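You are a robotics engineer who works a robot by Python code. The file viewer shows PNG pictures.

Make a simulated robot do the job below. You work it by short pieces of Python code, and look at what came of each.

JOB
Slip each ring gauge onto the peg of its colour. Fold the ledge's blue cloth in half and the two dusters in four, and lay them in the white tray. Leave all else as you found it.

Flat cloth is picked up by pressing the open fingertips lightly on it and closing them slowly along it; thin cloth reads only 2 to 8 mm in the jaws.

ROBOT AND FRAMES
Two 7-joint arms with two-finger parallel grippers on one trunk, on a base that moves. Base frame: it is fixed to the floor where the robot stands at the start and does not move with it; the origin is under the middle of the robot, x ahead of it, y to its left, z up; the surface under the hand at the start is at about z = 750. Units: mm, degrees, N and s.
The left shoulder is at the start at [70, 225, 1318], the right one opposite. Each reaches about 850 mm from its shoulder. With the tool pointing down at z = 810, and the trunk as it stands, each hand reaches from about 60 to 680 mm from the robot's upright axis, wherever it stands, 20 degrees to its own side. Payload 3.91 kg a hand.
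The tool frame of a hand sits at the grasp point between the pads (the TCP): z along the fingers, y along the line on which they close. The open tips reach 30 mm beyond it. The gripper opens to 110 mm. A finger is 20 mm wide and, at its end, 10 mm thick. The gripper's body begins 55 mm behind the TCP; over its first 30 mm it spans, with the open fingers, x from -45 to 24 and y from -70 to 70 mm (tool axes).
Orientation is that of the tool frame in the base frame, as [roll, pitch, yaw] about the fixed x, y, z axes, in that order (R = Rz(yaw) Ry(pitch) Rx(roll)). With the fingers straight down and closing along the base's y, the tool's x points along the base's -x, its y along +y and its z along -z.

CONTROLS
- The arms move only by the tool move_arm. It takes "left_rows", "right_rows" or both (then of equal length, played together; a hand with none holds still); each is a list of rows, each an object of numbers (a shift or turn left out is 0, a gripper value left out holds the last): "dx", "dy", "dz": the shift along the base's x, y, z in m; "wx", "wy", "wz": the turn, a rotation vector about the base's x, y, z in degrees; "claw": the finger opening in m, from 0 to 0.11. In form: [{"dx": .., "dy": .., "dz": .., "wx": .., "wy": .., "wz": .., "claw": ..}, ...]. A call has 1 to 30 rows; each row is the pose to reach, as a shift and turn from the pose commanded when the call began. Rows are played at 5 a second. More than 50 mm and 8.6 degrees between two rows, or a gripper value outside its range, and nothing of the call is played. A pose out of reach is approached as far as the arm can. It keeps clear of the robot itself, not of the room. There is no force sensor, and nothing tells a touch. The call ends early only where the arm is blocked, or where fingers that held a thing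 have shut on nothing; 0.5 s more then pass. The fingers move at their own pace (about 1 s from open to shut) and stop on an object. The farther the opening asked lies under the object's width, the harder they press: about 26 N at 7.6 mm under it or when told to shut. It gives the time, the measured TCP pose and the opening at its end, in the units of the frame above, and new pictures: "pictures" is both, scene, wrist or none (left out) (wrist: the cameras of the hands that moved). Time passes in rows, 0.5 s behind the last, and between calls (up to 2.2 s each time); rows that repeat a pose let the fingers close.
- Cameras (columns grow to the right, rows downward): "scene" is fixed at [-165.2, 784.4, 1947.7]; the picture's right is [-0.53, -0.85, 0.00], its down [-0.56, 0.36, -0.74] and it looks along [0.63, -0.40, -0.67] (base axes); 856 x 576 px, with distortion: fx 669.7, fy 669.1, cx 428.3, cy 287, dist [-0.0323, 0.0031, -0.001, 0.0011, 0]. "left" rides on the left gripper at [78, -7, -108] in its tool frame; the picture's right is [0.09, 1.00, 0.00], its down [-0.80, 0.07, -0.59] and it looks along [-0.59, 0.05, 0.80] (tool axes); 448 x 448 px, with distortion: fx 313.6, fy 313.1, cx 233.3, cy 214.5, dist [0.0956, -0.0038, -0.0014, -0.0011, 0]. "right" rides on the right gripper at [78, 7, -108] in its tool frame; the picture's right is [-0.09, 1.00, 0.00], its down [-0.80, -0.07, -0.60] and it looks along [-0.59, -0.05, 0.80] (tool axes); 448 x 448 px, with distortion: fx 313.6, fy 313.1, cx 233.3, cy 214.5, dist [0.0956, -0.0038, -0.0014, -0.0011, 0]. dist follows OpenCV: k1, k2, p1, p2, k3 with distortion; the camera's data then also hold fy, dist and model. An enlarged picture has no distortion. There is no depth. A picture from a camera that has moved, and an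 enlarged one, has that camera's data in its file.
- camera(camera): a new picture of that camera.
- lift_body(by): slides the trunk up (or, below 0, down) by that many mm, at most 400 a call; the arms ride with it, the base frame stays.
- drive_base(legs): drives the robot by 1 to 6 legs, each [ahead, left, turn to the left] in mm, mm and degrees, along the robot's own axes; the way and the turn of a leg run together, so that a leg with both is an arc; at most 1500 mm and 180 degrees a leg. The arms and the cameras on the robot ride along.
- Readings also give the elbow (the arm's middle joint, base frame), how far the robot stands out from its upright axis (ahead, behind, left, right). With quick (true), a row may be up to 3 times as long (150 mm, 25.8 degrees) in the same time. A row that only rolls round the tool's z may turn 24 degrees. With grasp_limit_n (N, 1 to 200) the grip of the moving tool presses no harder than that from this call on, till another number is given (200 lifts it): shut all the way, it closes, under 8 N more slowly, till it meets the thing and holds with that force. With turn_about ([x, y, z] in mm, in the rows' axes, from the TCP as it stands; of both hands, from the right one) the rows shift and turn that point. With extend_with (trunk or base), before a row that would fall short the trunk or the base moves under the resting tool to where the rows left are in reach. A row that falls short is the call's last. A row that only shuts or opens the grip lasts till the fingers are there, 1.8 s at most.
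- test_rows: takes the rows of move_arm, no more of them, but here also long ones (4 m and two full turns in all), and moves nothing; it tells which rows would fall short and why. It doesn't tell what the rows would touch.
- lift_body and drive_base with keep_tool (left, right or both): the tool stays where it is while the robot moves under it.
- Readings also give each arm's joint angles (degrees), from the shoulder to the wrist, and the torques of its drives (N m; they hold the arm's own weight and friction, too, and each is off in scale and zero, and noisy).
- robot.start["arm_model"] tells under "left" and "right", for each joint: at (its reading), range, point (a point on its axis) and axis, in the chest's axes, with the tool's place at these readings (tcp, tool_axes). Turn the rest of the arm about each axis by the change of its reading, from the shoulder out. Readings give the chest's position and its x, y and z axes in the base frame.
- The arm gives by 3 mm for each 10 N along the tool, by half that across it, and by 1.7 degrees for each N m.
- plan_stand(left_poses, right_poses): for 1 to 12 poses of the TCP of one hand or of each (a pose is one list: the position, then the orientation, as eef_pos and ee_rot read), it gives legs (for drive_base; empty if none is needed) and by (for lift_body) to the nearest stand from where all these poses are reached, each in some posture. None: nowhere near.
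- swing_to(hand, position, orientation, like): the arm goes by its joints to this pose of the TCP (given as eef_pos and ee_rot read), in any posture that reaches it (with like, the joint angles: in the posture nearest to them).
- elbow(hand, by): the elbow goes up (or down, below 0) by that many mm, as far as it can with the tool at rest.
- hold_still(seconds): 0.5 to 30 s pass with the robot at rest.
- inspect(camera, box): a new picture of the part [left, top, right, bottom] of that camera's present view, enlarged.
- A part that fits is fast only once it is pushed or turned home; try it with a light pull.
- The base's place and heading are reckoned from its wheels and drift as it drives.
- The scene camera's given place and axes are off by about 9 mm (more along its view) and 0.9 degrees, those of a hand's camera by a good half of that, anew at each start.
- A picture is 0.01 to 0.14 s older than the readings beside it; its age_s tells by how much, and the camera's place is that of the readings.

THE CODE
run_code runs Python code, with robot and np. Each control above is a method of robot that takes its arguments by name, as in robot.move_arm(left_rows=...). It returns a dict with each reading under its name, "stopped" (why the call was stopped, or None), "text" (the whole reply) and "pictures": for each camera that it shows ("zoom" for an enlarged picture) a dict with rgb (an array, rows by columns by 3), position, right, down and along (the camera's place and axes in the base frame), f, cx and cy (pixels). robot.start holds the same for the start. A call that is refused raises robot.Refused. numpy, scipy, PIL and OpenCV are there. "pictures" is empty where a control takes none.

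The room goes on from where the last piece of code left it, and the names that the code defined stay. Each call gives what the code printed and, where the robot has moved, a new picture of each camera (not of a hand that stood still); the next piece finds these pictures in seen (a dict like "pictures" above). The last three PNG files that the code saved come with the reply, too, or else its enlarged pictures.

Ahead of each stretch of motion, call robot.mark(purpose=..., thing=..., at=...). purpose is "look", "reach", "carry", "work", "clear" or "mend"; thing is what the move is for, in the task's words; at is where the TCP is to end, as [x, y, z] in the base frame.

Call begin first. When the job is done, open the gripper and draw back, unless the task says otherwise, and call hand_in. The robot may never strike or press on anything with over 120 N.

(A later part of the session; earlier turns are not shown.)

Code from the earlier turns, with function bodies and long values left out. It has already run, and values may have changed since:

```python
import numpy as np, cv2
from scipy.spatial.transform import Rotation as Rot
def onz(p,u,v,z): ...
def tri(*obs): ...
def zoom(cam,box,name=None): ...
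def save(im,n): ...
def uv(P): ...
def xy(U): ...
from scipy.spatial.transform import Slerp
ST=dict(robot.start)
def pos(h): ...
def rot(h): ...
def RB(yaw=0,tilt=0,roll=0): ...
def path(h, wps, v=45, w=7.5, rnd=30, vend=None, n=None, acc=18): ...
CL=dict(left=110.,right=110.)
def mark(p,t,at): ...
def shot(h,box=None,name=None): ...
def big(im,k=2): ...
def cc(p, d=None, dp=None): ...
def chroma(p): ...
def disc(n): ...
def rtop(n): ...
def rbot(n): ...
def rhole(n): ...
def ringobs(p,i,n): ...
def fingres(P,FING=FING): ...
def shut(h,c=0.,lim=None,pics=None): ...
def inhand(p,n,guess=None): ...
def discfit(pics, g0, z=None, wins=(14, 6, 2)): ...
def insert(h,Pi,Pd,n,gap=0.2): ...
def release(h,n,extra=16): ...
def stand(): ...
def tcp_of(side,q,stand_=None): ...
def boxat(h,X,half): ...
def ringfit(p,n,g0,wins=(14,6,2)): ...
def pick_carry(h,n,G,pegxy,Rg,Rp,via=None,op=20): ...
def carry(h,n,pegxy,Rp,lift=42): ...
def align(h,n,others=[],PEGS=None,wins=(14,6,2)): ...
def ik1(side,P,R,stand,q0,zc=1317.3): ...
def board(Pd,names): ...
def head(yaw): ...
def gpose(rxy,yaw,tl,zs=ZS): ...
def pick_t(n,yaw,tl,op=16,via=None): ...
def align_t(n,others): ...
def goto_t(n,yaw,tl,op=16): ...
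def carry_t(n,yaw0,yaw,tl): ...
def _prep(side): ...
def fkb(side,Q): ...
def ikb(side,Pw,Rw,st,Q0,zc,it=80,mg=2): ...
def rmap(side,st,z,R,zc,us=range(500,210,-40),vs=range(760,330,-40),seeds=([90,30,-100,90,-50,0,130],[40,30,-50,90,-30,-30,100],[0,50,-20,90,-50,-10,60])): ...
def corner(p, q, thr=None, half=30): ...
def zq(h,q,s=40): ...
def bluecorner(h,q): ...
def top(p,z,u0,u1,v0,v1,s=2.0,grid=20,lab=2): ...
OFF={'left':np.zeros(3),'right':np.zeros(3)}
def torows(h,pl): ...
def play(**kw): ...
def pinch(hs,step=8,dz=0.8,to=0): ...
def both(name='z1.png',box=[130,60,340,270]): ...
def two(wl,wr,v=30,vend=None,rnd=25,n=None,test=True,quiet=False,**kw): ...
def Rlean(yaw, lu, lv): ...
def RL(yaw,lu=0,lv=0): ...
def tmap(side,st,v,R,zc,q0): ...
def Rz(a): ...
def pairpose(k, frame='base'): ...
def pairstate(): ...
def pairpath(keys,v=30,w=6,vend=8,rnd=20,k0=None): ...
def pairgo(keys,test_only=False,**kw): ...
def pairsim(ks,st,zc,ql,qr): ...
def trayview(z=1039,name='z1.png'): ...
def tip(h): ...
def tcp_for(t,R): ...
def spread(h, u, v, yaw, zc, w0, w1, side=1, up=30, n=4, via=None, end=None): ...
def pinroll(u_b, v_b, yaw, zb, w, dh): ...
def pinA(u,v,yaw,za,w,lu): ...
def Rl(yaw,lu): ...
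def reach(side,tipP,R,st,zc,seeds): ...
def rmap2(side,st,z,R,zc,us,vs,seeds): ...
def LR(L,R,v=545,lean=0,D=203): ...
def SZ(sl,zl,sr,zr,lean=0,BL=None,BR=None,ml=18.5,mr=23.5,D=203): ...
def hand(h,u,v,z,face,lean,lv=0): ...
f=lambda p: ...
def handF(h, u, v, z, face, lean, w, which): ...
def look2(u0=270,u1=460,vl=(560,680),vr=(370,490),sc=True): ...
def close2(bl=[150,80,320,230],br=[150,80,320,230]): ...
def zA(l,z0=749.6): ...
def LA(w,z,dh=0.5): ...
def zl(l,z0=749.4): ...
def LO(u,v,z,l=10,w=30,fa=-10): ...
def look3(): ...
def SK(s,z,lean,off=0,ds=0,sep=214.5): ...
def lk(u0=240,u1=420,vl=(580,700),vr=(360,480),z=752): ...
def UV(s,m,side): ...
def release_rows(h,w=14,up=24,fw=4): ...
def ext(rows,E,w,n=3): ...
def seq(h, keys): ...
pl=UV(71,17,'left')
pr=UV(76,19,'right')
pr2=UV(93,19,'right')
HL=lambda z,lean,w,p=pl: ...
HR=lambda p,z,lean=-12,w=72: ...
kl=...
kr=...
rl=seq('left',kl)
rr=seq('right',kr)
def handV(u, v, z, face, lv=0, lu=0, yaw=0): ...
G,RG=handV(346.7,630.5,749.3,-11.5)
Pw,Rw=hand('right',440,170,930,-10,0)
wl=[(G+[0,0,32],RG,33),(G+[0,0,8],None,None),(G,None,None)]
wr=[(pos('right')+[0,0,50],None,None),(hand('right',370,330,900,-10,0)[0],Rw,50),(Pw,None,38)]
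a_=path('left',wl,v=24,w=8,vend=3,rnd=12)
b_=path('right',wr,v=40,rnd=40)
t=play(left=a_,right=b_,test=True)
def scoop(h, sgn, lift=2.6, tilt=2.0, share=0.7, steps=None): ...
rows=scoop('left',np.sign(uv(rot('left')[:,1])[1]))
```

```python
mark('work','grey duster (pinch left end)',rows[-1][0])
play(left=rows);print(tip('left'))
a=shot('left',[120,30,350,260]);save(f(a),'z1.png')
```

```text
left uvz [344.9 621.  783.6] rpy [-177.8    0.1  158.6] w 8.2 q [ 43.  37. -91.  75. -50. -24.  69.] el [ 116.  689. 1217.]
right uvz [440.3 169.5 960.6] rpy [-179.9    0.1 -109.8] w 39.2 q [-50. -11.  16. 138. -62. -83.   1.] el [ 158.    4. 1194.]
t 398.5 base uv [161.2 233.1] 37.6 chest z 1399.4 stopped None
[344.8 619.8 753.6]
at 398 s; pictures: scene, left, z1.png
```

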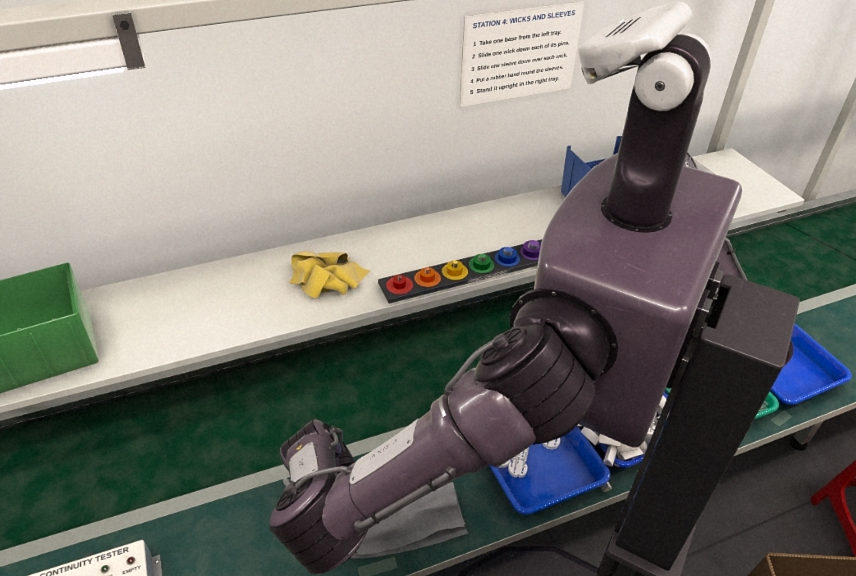

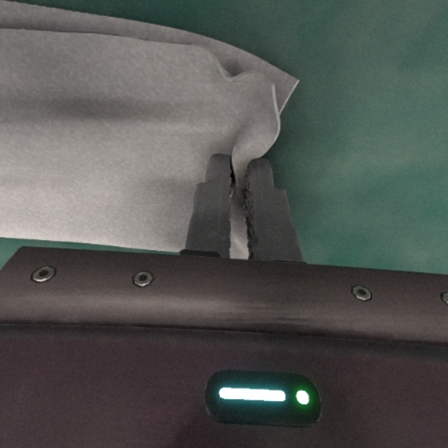

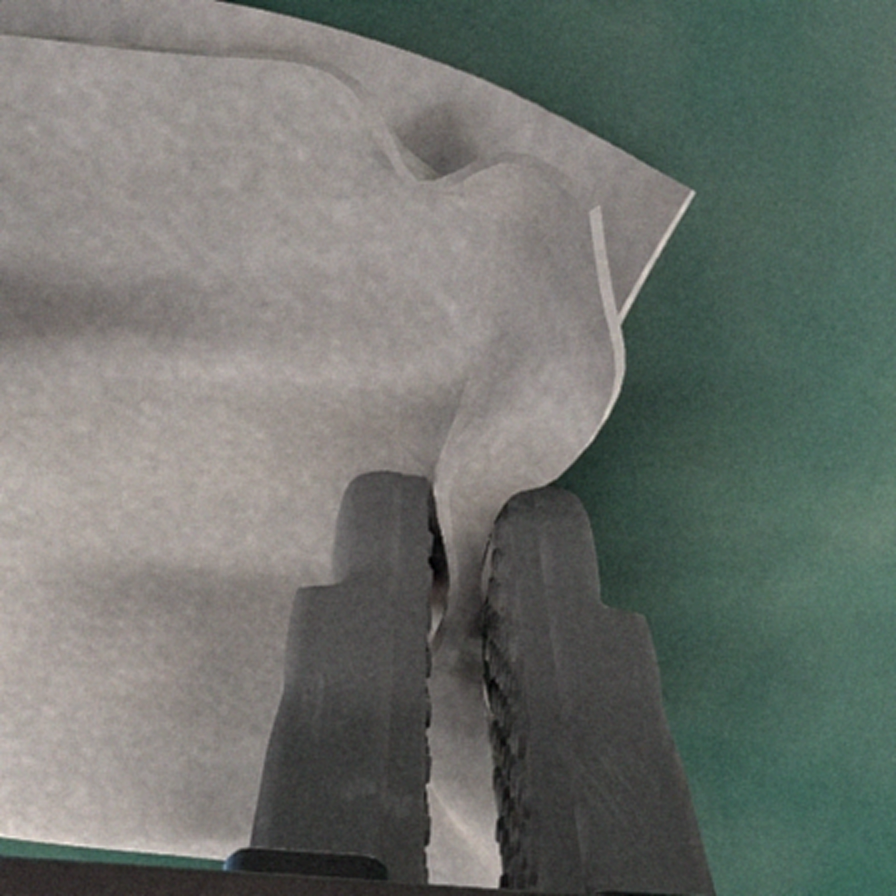

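```python
sc=robot.camera(camera='scene')['pictures']['scene']
for q in[(490,462),(505,490),(518,512),(518,470),(512,455)]:
    print(q,[np.round(uv(onz(cc(sc),*q,z)),0) for z in(775,790,830)])
M0=np.array([310.5,399.]);ee=np.array([0.1535,0.988])
def FV(s,z,lv,face=-11,du=0):
    c=M0+ee*s+np.array([ee[1],-ee[0]])*du;P,R=handV(c[0],c[1],z,face,lv);return (P,R,None)
wp=[FV(218,766,-2),FV(198,800,-2),FV(163,832,2),FV(124,845,8),FV(86,828,14),FV(57,800,18),FV(40,780,20)]
pl=path('left',wp,v=22,w=6,vend=6,rnd=18)
t=play(left=pl,test=True)
t=play(left=path('left',wp+[FV(24,764,20),FV(8,800,20)],v=22,w=6,vend=6,rnd=18),test=True)
```

```text
(490, 462) [array([370., 313., 775.]), array([362., 319., 790.]), array([339., 333., 830.])]
(505, 490) [array([302., 313., 775.]), array([294., 319., 790.]), array([274., 333., 830.])]
(518, 512) [array([251., 311., 775.]), array([244., 317., 790.]), array([225., 331., 830.])]
(518, 470) [array([333., 269., 775.]), array([325., 275., 790.]), array([304., 291., 830.])]
(512, 455) [array([369., 264., 775.]), array([361., 270., 790.]), array([338., 286., 830.])]
13 rows: every row is in reach
16 rows: every row is in reach
at 398 s; pictures: scene
```

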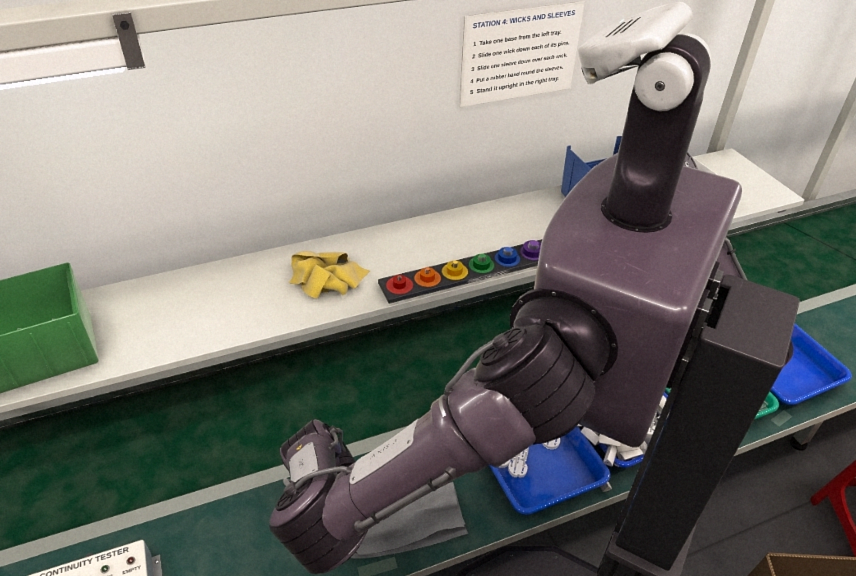

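```python
wp=[FV(218,766,-2),FV(198,800,-2),FV(163,832,2),FV(124,845,8),FV(86,831,14),FV(55,803,18)]
pl=path('left',wp,v=22,w=6,vend=7,rnd=18)
mark('work','grey duster (second fold)',FV(26,764,20)[0])
play(left=pl);print(tip('left'))
a=shot('left',[60,0,400,280]);save(f(a),'z1.png')
s=zoom('scene',[330,450,510,576]);save(cv2.convertScaleAbs(big(s['rgb'],1.5),alpha=1.5),'z2.png')
b=shot('right',[320,200,448,290]);save(f(b),'z3.png')
```

```text
left uvz [316.7 444.9 831.1] rpy [162.   -0.1 158.9] w 8.5 q [ 36.  21. -99.  94. -70. -68. 113.] el [ 161.  626. 1168.]
right uvz [440.8 169.1 960.4] rpy [-179.9    0.2 -109.8] w 39.2 q [-50. -10.  16. 137. -62. -83.   1.] el [ 159.    3. 1194.]
t 401.9 base uv [161.2 233.1] 37.6 chest z 1400.2 stopped None
[318.5 454.  802.6]
at 402 s; pictures: scene, left, z1.png, z2.png, z3.png
```

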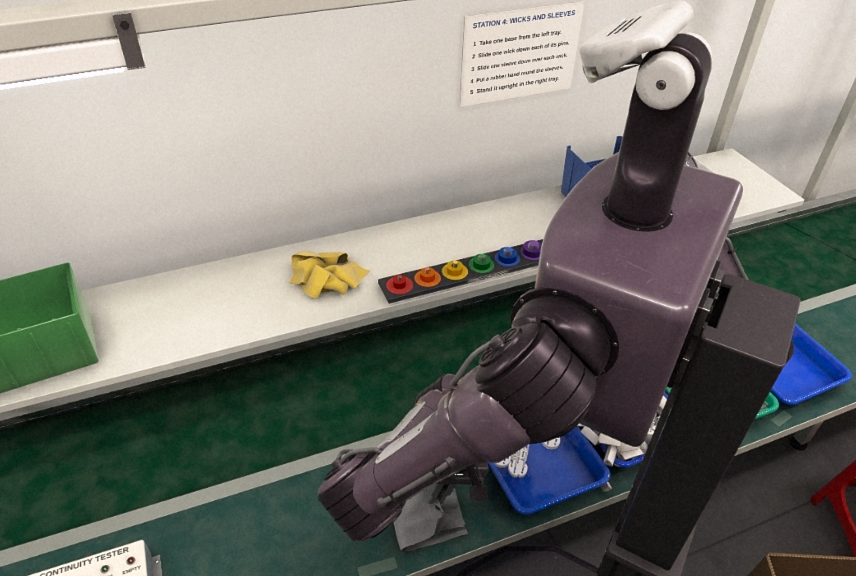

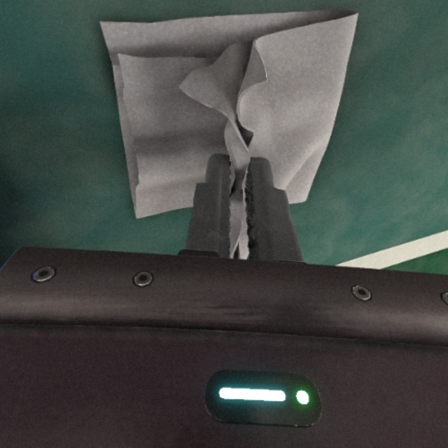

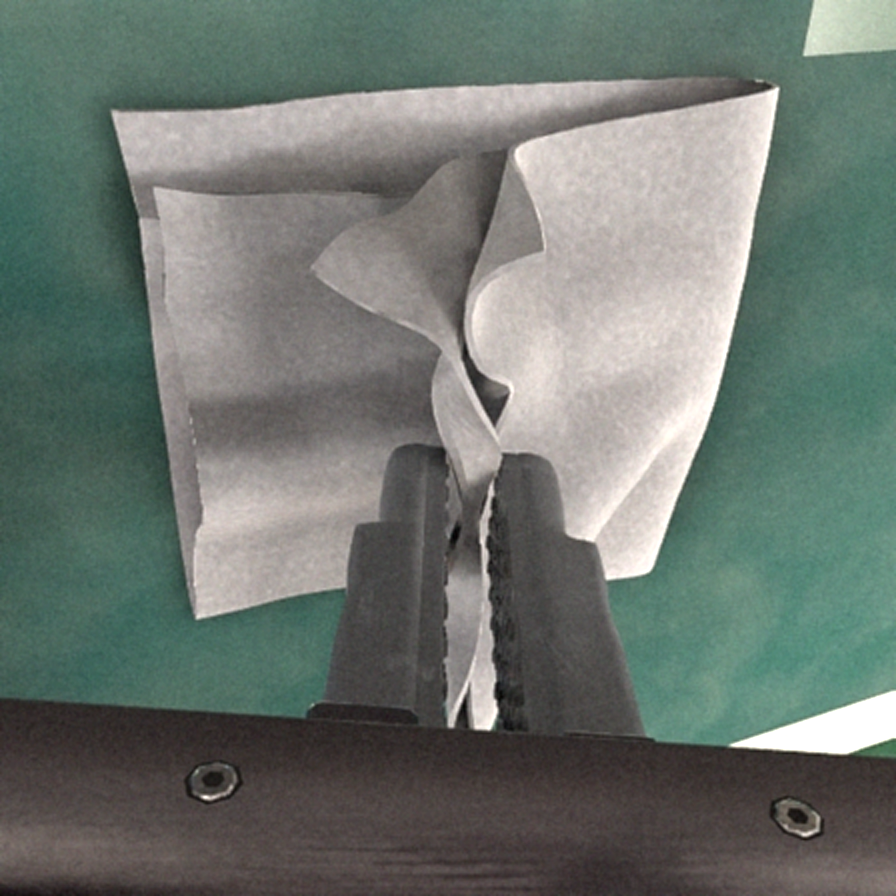

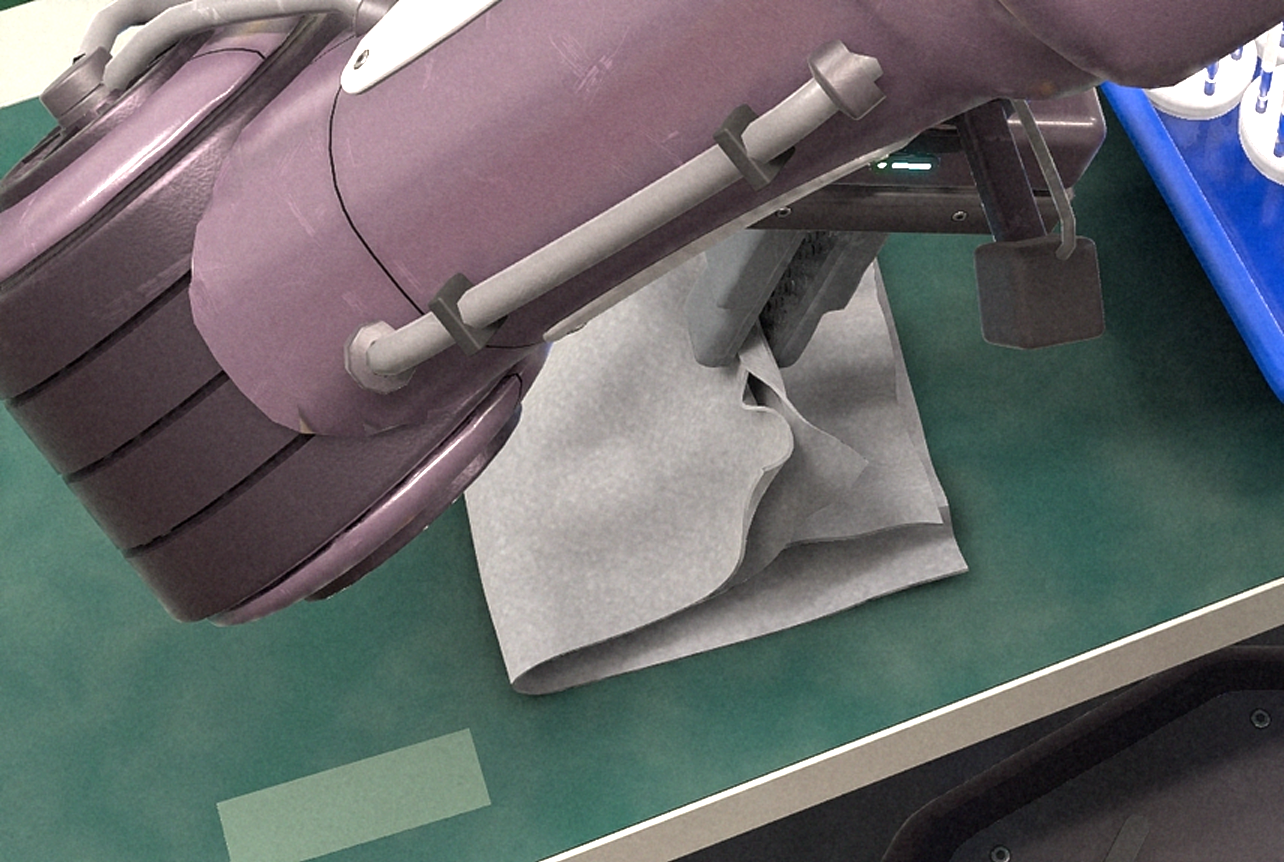

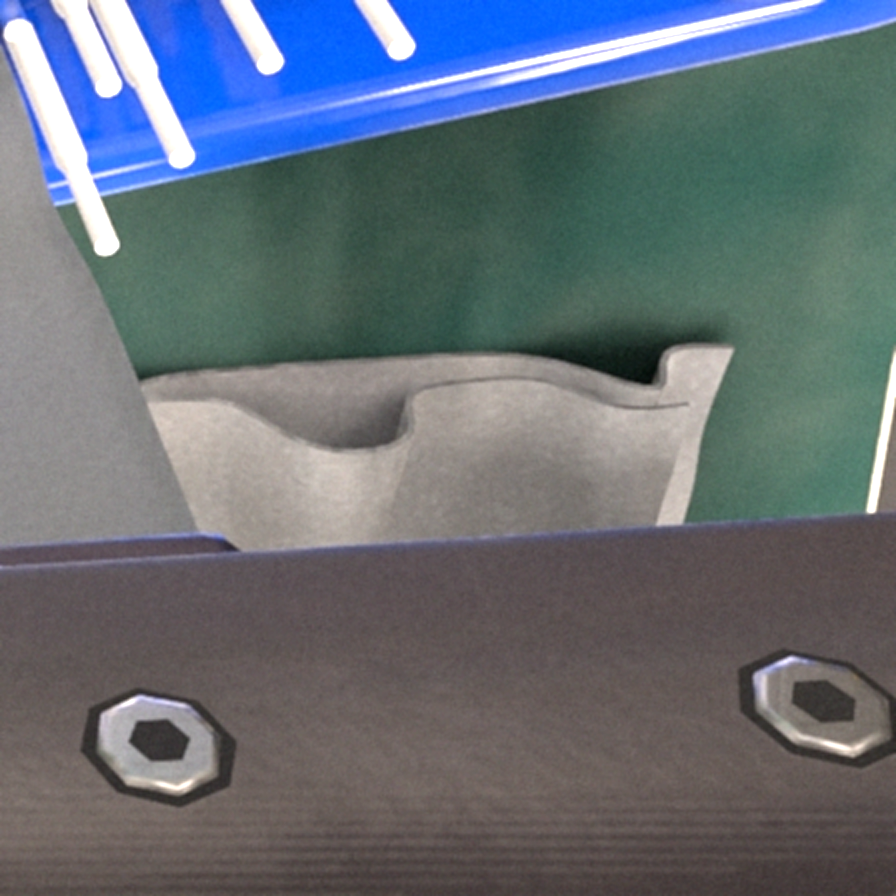

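```python
im=top(a,753,230,400,370,560,5);save(cv2.convertScaleAbs(im,alpha=1.4),'z1.png')
ca=cc(a)
for nm,q in dict(BR=(112,110),FR=(196,618),foldnear=(778,88),foldfar=(653,572),inner=(312,268),outer=(545,252)).items():
    print(nm,[np.round(uv(onz(ca,q[0]/2,q[1]/2,z)),1) for z in (752,760)])
cs=cc(s)
for nm,q,q2 in [('inner',(312,268),(867,462)),('outer',(545,252),(762,470)),('fold',(778,88),(512,684)),('BR',(112,110),(968,570))]:
    X,e=tri((ca,q[0]/2,q[1]/2),(cs,q2[0]/1.5,q2[1]/1.5));print(nm,uv(X),e)
```

```text
BR [array([255.5, 411.4, 752. ]), array([254.5, 411.6, 760. ])]
FR [array([367. , 393.8, 752. ]), array([361. , 394.8, 760. ])]
foldnear [array([270.8, 546.4, 752. ]), array([269.1, 540.7, 760. ])]
foldfar [array([395.5, 524.5, 752. ]), array([388.2, 519.8, 760. ])]
inner [array([288.2, 440.3, 752. ]), array([285.7, 439.3, 760. ])]
outer [array([294.7, 491.8, 752. ]), array([291.9, 488.5, 760. ])]
inner [276.1 435.5 790.7] [0.1, 0.1]
outer [274.6 468.  810.2] [0.2, 0.2]
fold [269.  543.1 756. ] [1.0, 1.0]
BR [255.8 411.3 750.1] [0.1, 0.1]
at 402 s; pictures: z1.png
```

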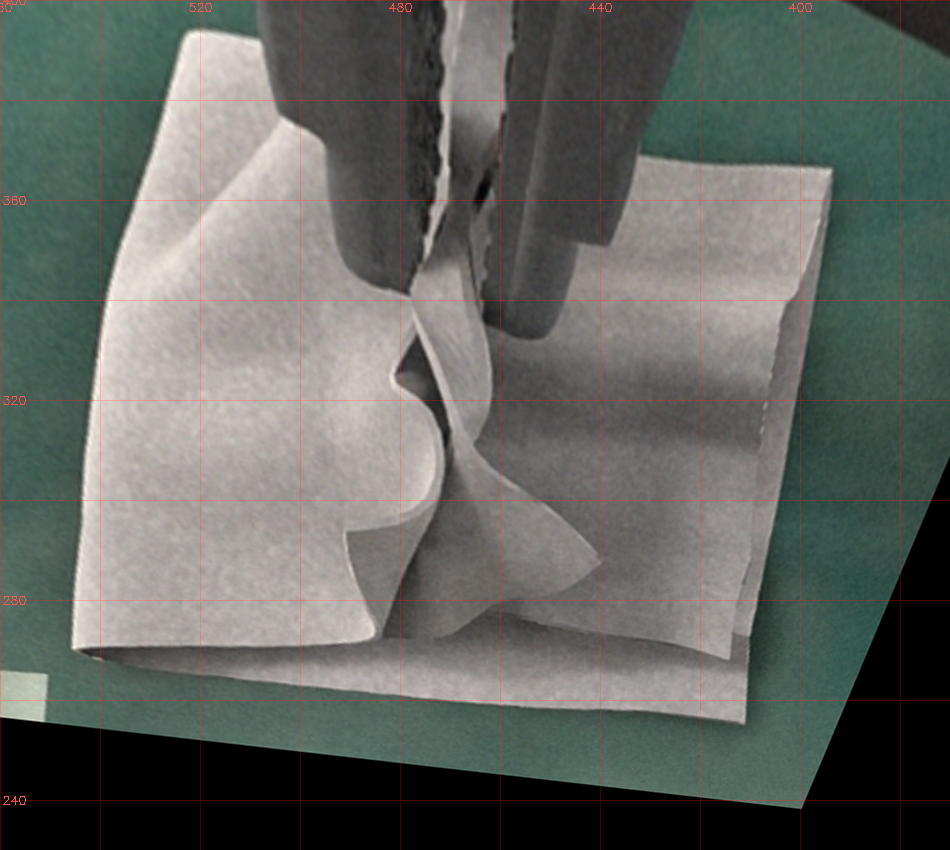

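```python
M0=np.array([311.,402.6])
wp=[FV(33,783,24,du=-1),FV(24,771,27,du=-1),FV(24.5,765.5,27,du=-1)]
pl=path('left',wp,v=12,w=4,vend=4,rnd=6)
t=play(left=pl,test=True)
if 'every row' in t['text']:
    play(left=pl);print(tip('left'))
    a=shot('left',[80,0,420,280]);save(f(a),'z1.png')
    s=zoom('scene',[330,450,510,576]);save(cv2.convertScaleAbs(big(s['rgb'],1.5),alpha=1.5),'z2.png')
    im=top(a,753,230,400,370,560,5);save(cv2.convertScaleAbs(im,alpha=1.4),'z3.png')
```

```text
5 rows: every row is in reach
left uvz [311.9 413.  791.8] rpy [152.8  -0.1 159.4] w 8.5 q [  31.   10. -104.   80.  -65.  -78.  114.] el [ 179.  571. 1142.]
right uvz [440.9 169.  960.3] rpy [-179.9    0.1 -109.7] w 39.2 q [-50. -10.  16. 137. -62. -83.   1.] el [ 159.    3. 1194.]
t 403.5 base uv [161.2 233.1] 37.6 chest z 1400.2 stopped None
[314.4 426.5 765.1]
at 403 s; pictures: scene, left, z1.png, z2.png, z3.png
```

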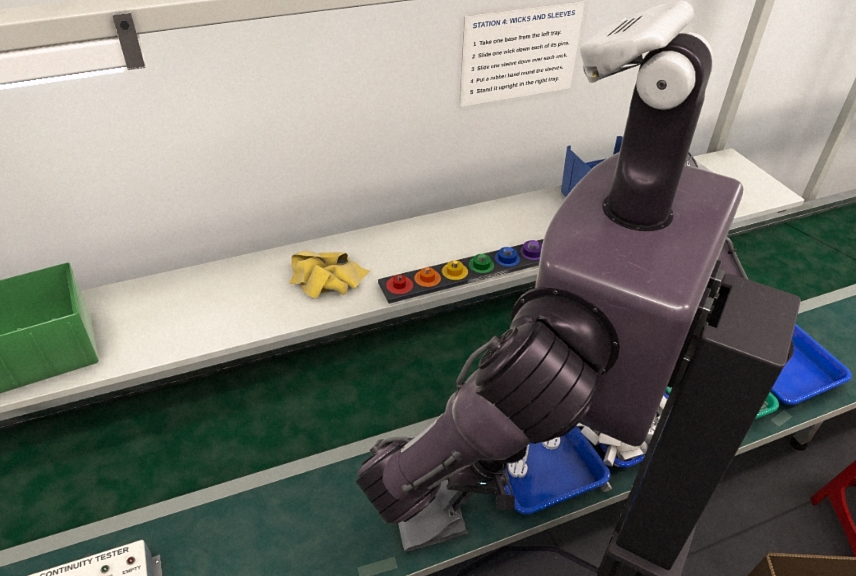

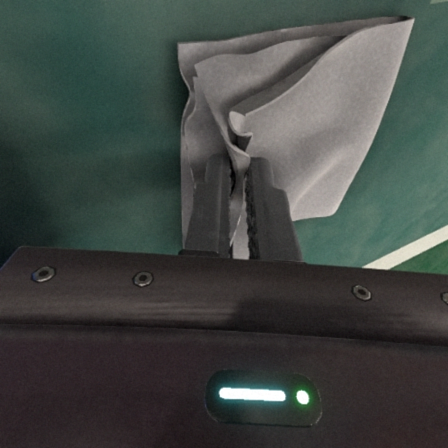

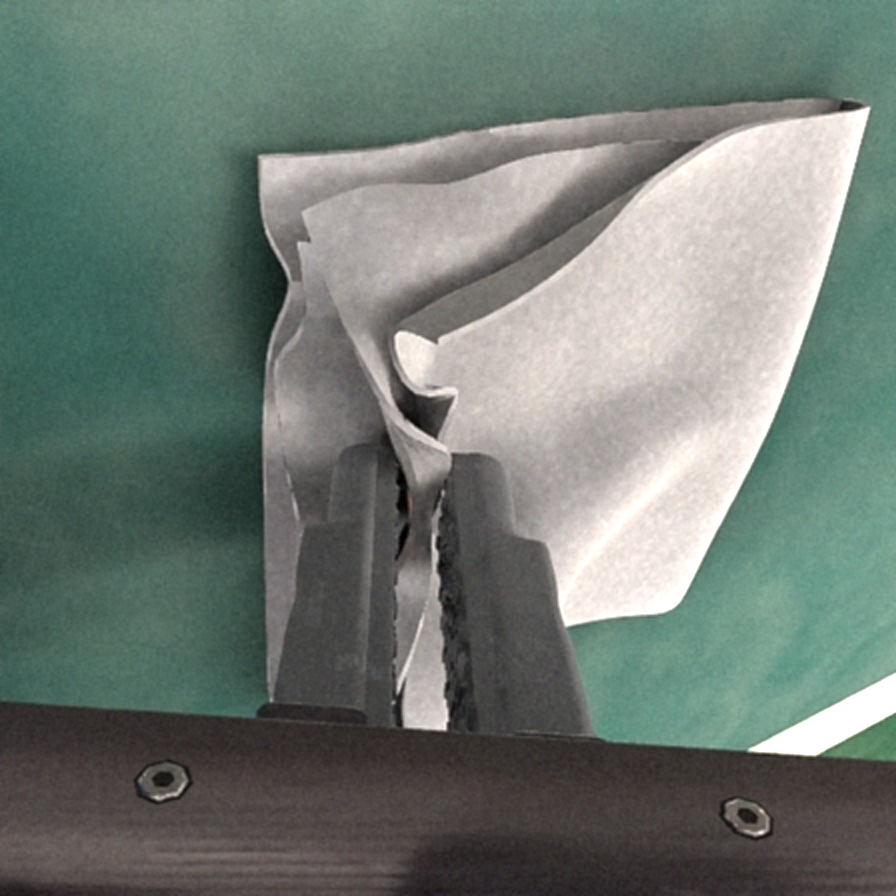

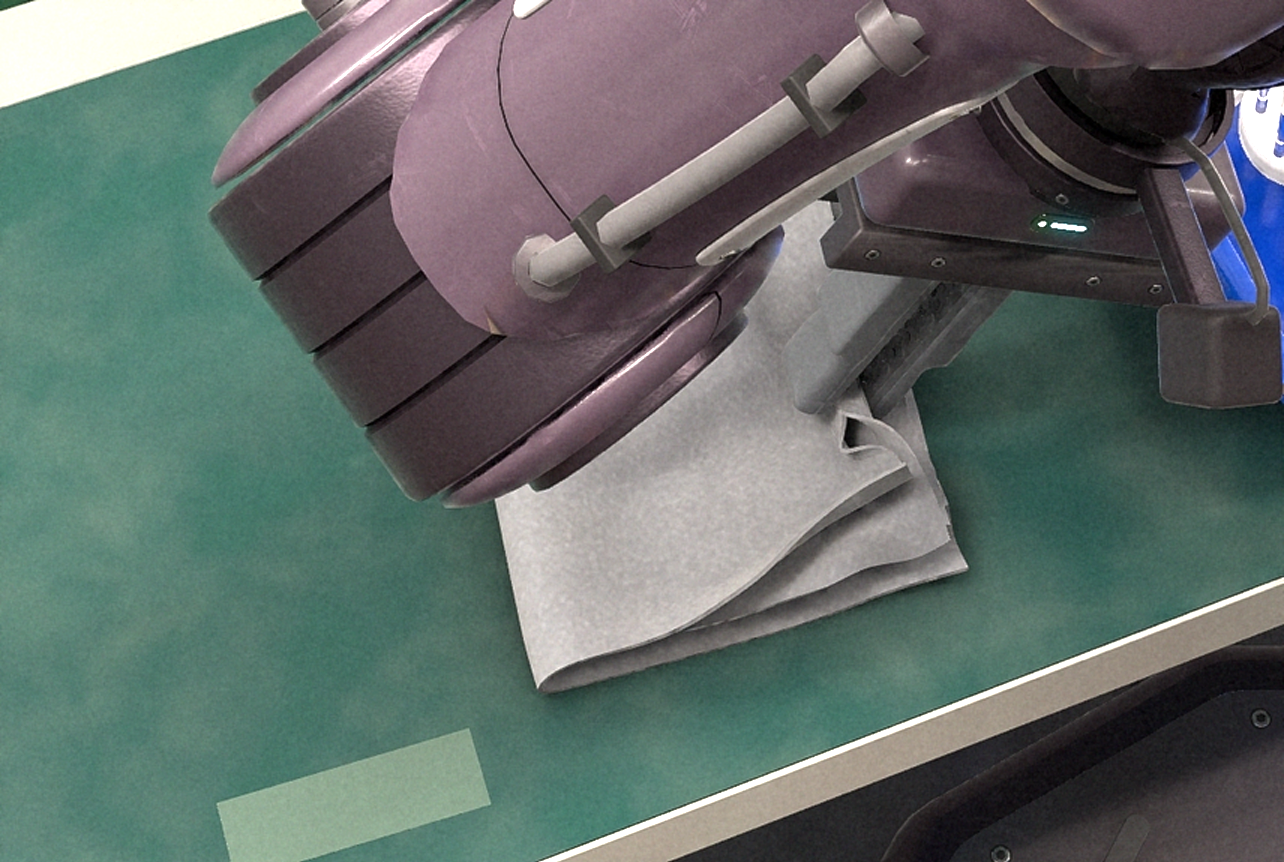

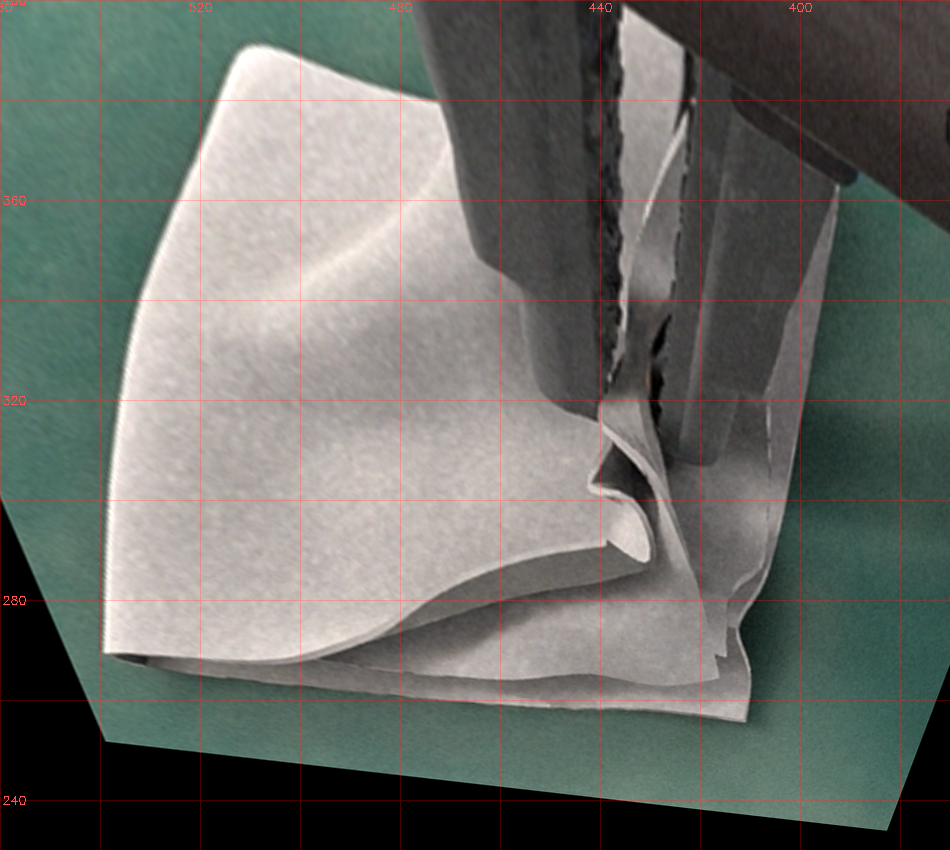

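```python
def release_rowsV(h,y,w=22,up=26,fw=7):
    P=pos(h).copy();R=rot(h).copy();z=R[:,2];w0=ST[h+'_gripper_width']
    fwd=-np.array([y[0],y[1],0])/np.linalg.norm(y[:2])
    P1=P+y*(w-w0)/2*0.8+[0,0,0.6]
    return [(P+(P1-P)*0.15,R,w),(P+(P1-P)*0.7,R,w),(P1,R,w),(P1-z*5+fwd*1,R,w),(P1-z*14+fwd*fw*0.5,R,w),(P1-z*up+fwd*fw,R,w)]
rl=release_rowsV('left',rot('left')[:,1])
EL=handV(320,450,800,-10,0)
rl=ext(rl,EL,22,4)
t=play(left=rl,test=True)
def lkV(z=756):
    a=shot('left',[50,0,420,280]);save(f(a),'z1.png')
    s=zoom('scene',[350,460,500,566]);save(cv2.convertScaleAbs(big(s['rgb'],1.5),alpha=1.5),'z2.png')
    im=top(a,z,230,410,370,560,5);save(cv2.convertScaleAbs(im,alpha=1.4),'z3.png');return a,s
if 'every row' in t['text']:
    mark('clear','grey duster (let go)',EL[0])
    play(left=rl);a,s=lkV()
```

```text
10 rows: every row is in reach
left uvz [318.9 449.9 830.3] rpy [-179.8    0.1  160.2] w 22.5 q [ 36.  32. -91.  97. -59. -48.  94.] el [ 120.  657. 1184.]
right uvz [440.3 169.9 960.5] rpy [-179.9    0.1 -109.8] w 39.2 q [-50. -10.  16. 137. -62. -83.   1.] el [ 159.    2. 1195.]
t 406.1 base uv [161.2 233.1] 37.6 chest z 1400.7 stopped None
at 406 s; pictures: scene, left, z1.png, z2.png, z3.png
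```

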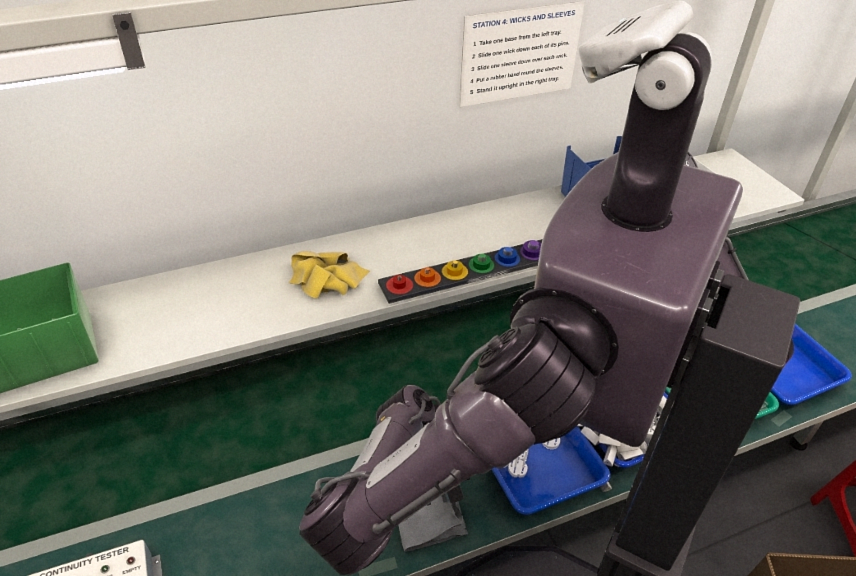

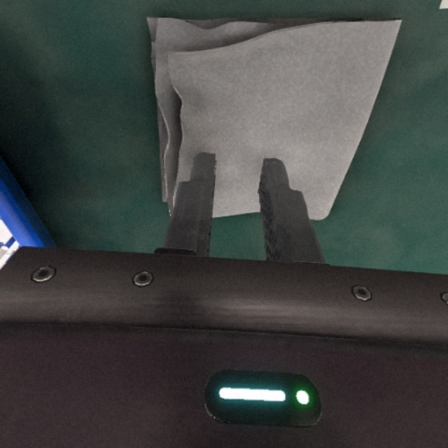

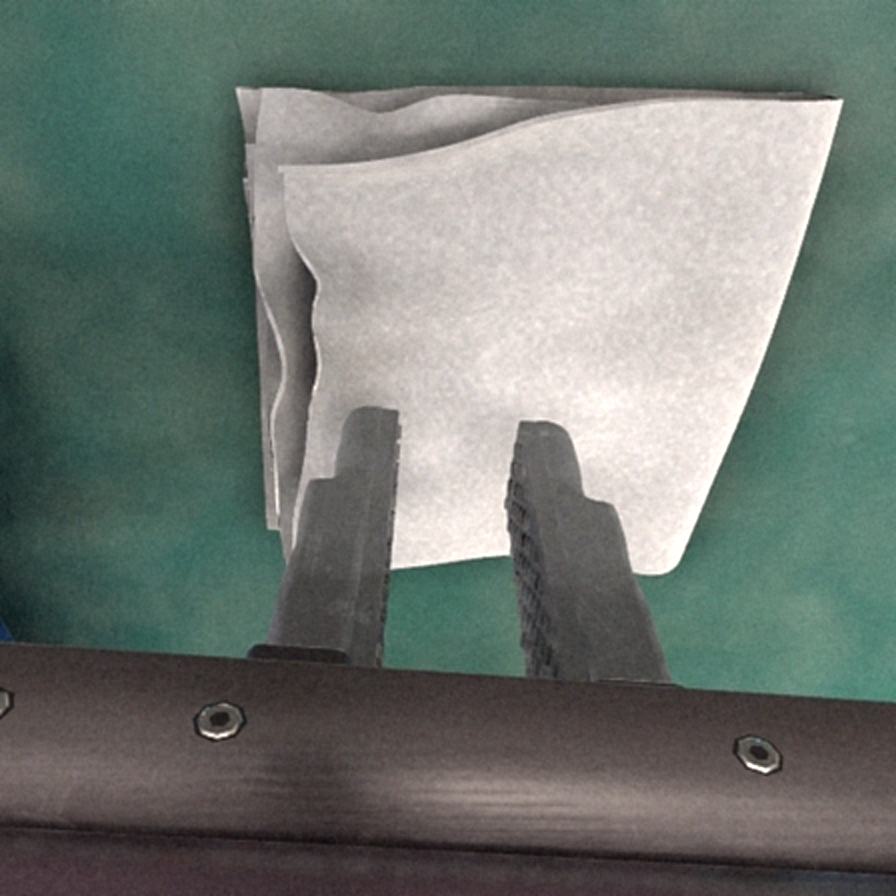

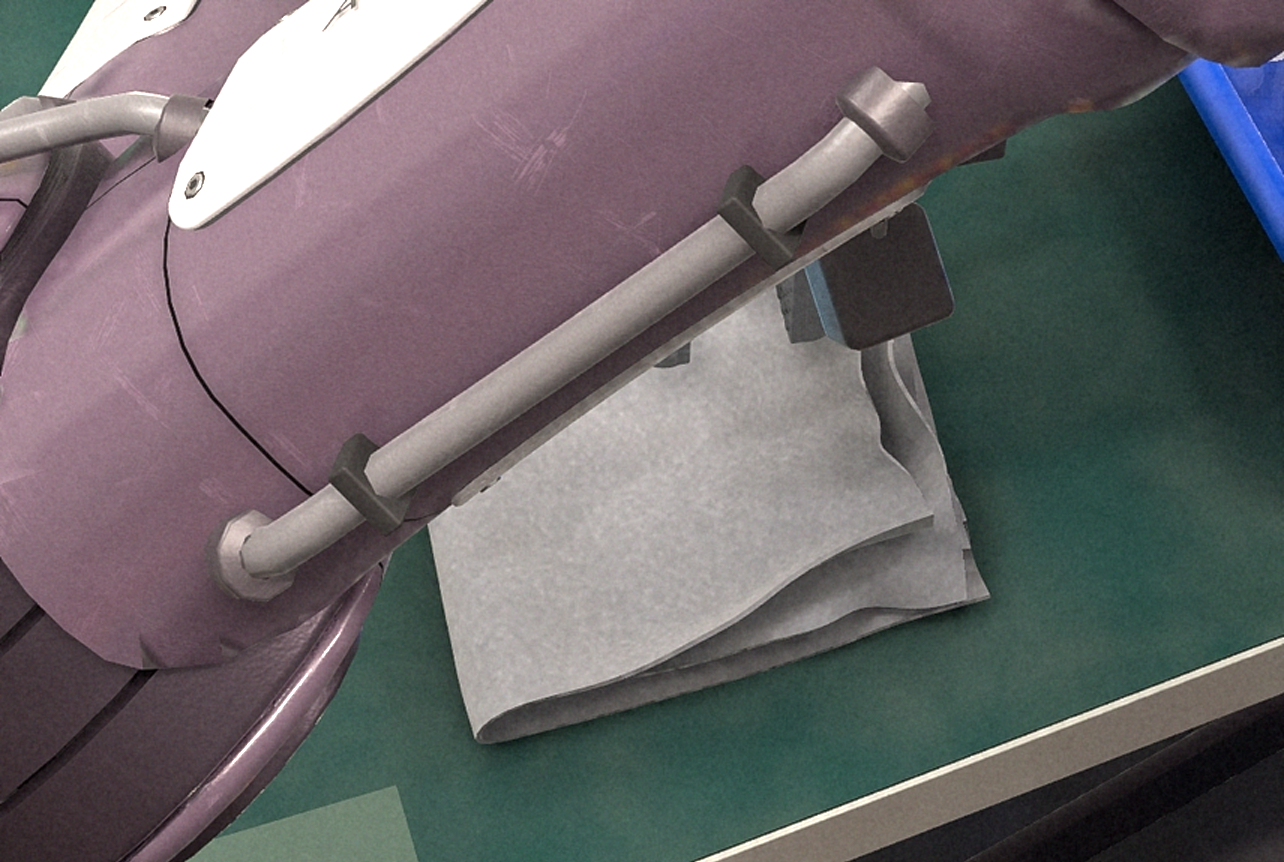

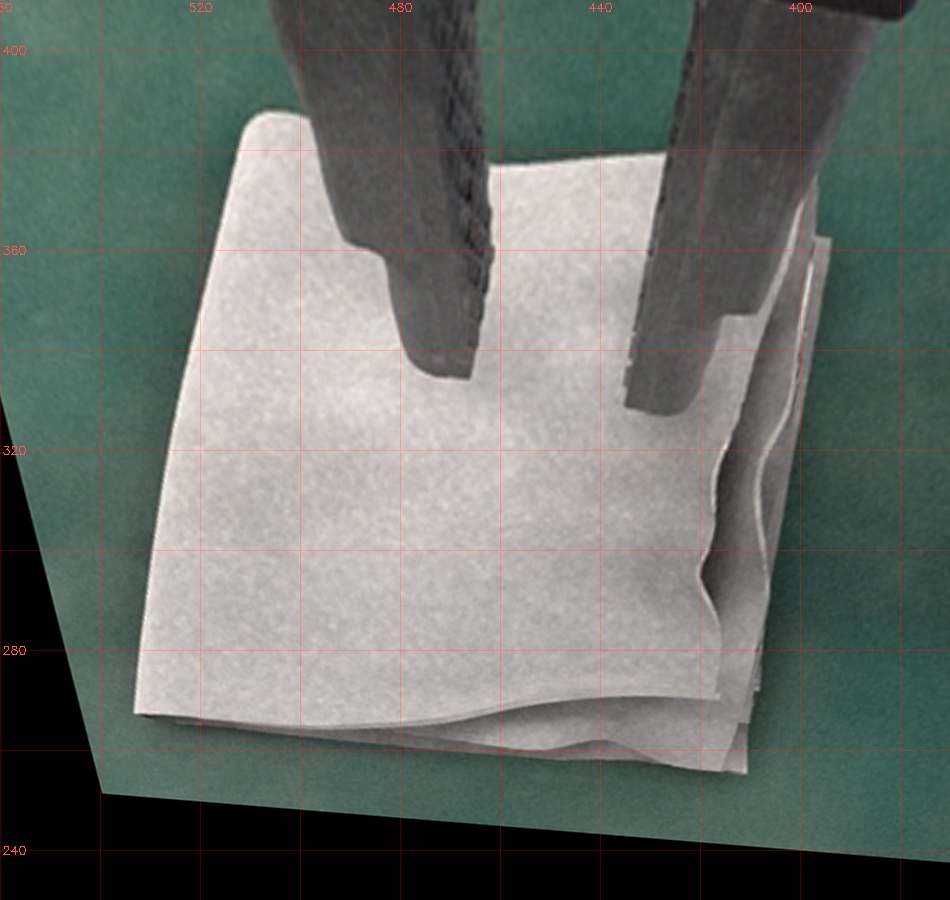

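```python
def rel(a,l,z):
    b=ST['robot x, y, heading'];m=np.radians(b[2]);return np.array([b[0]+a*np.cos(m)-l*np.sin(m),b[1]+a*np.sin(m)+l*np.cos(m),z])
G,RG=hand('right',359,457,749.7,-5,-4)
wr=[(hand('right',405,330,905,-8,0)[0],None,42),(hand('right',362,452,815,-5,-4)[0],RG,None),(G+[0,0,22],None,None),(G,None,None)]
Lp=rel(340,280,1010);print(uv(Lp))
wl=[(pos('left')+(Lp-pos('left'))*0.4+[0,0,10],None,None),(Lp,RB(15),34)]
a_=path('left',wl,v=42,rnd=40);b_=path('right',wr,v=40,vend=3,rnd=30)
b_=[(p,R,42.) for p,R,c in b_];a_=[(p,R,34.) for p,R,c in a_]
print(len(a_),len(b_))
t=play(left=a_,right=b_,test=True)
if 'every row' in t['text']:
    mark('reach','grey duster (folded pack)',G)
    play(left=a_,right=b_);OFF['right']=np.array([0,0,G[2]-pos('right')[2]]);print(tip('right'),OFF)
    b=shot('right',[100,20,400,280]);save(f(b),'z1.png')
    s=zoom('scene',[350,460,500,566]);save(cv2.convertScaleAbs(big(s['rgb'],1.5),alpha=1.5),'z2.png')
```

```text
[ 259.7  662.4 1010. ]
9 13
13 rows: every row is in reach
left uvz [ 260.5  662.4 1010.1] rpy [ 179.9    0.2 -174.9] w 33.5 q [ 50.  71. -72. 121. -79. -21. 113.] el [ -13.  728. 1330.]
right uvz [360.6 456.6 782. ] rpy [ 176.4    0.1 -104.7] w 42.2 q [  8.   3. -53.  70. -32. -68.  36.] el [ 398.  129. 1104.]
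t 409.6 base uv [161.2 233.1] 37.6 chest z 1399.7 stopped None
[358.8 456.9 752.1] {'left': array([0., 0., 0.]), 'right': array([ 0. ,  0. , -2.4])}
at 410 s; pictures: scene, right, left, z1.png, z2.png
```

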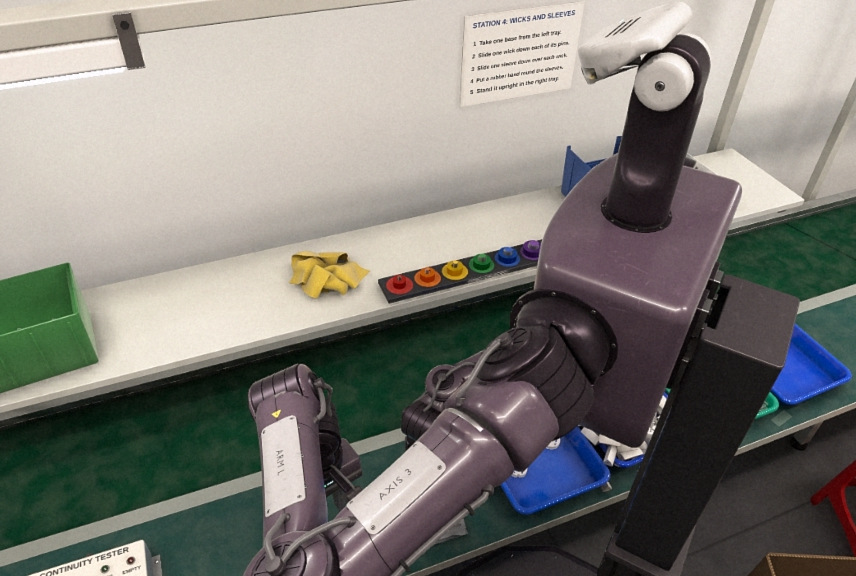

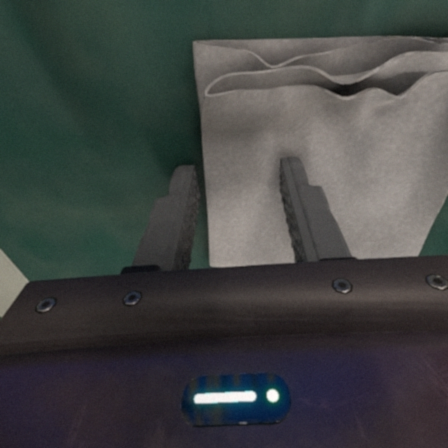

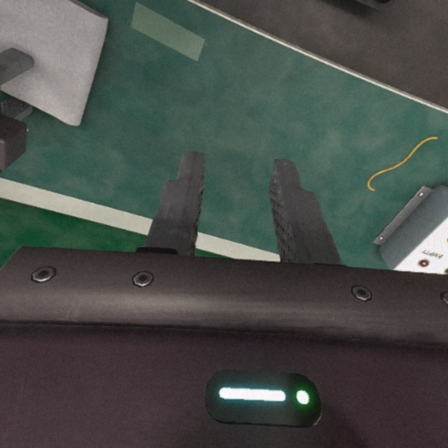

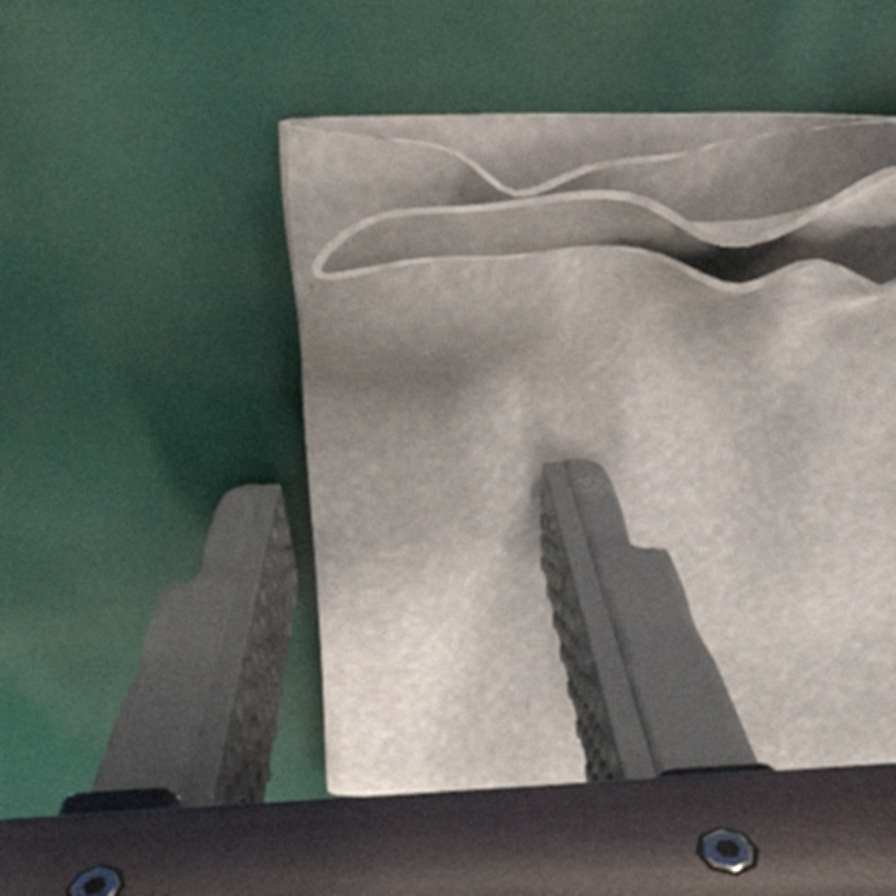

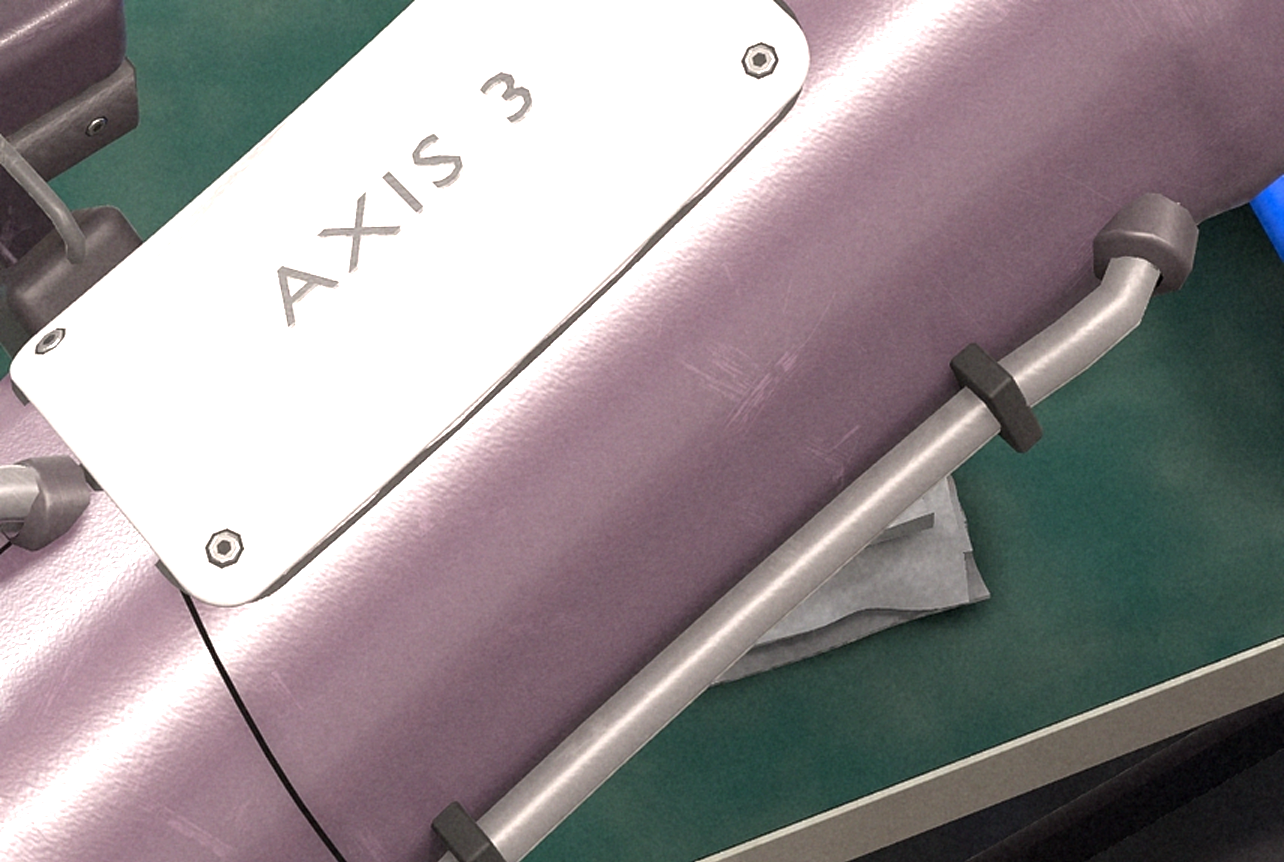

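```python
sg=np.sign(uv(rot('right')[:,1])[0]);print(sg)
rows=scoop('right',sg,lift=2.4,tilt=0,share=0.6)
P,R,_=rows[-1]
rows+= [(P+[0,0,4],R,0.),(P+xy([-1,0,12]),R,0.),(P+xy([-4,0,26]),R,0.),(P+xy([-10,0,42]),R,0.)]
mark('carry','grey duster (folded pack)',xy([690,-350,1085]))
play(right=rows);print(tip('right'))
b=shot('right',[100,20,400,280]);save(f(b),'z1.png')
a=shot('left',[0,0,180,200]);save(f(a),'z2.png')
```

```text
-1.0
left uvz [ 260.3  662.9 1010.3] rpy [ 179.9    0.2 -174.9] w 33.5 q [ 50.  71. -72. 121. -79. -21. 114.] el [ -13.  728. 1330.]
right uvz [338.8 457.4 826.1] rpy [ 175.9    0.1 -104.9] w 5.0 q [  3.   2. -50.  80. -36. -77.  38.] el [ 377.  115. 1100.]
t 414.4 base uv [161.2 233.1] 37.6 chest z 1399.7 stopped None
[336.7 457.7 796.2]
at 414 s; pictures: scene, right, z1.png, z2.png
```

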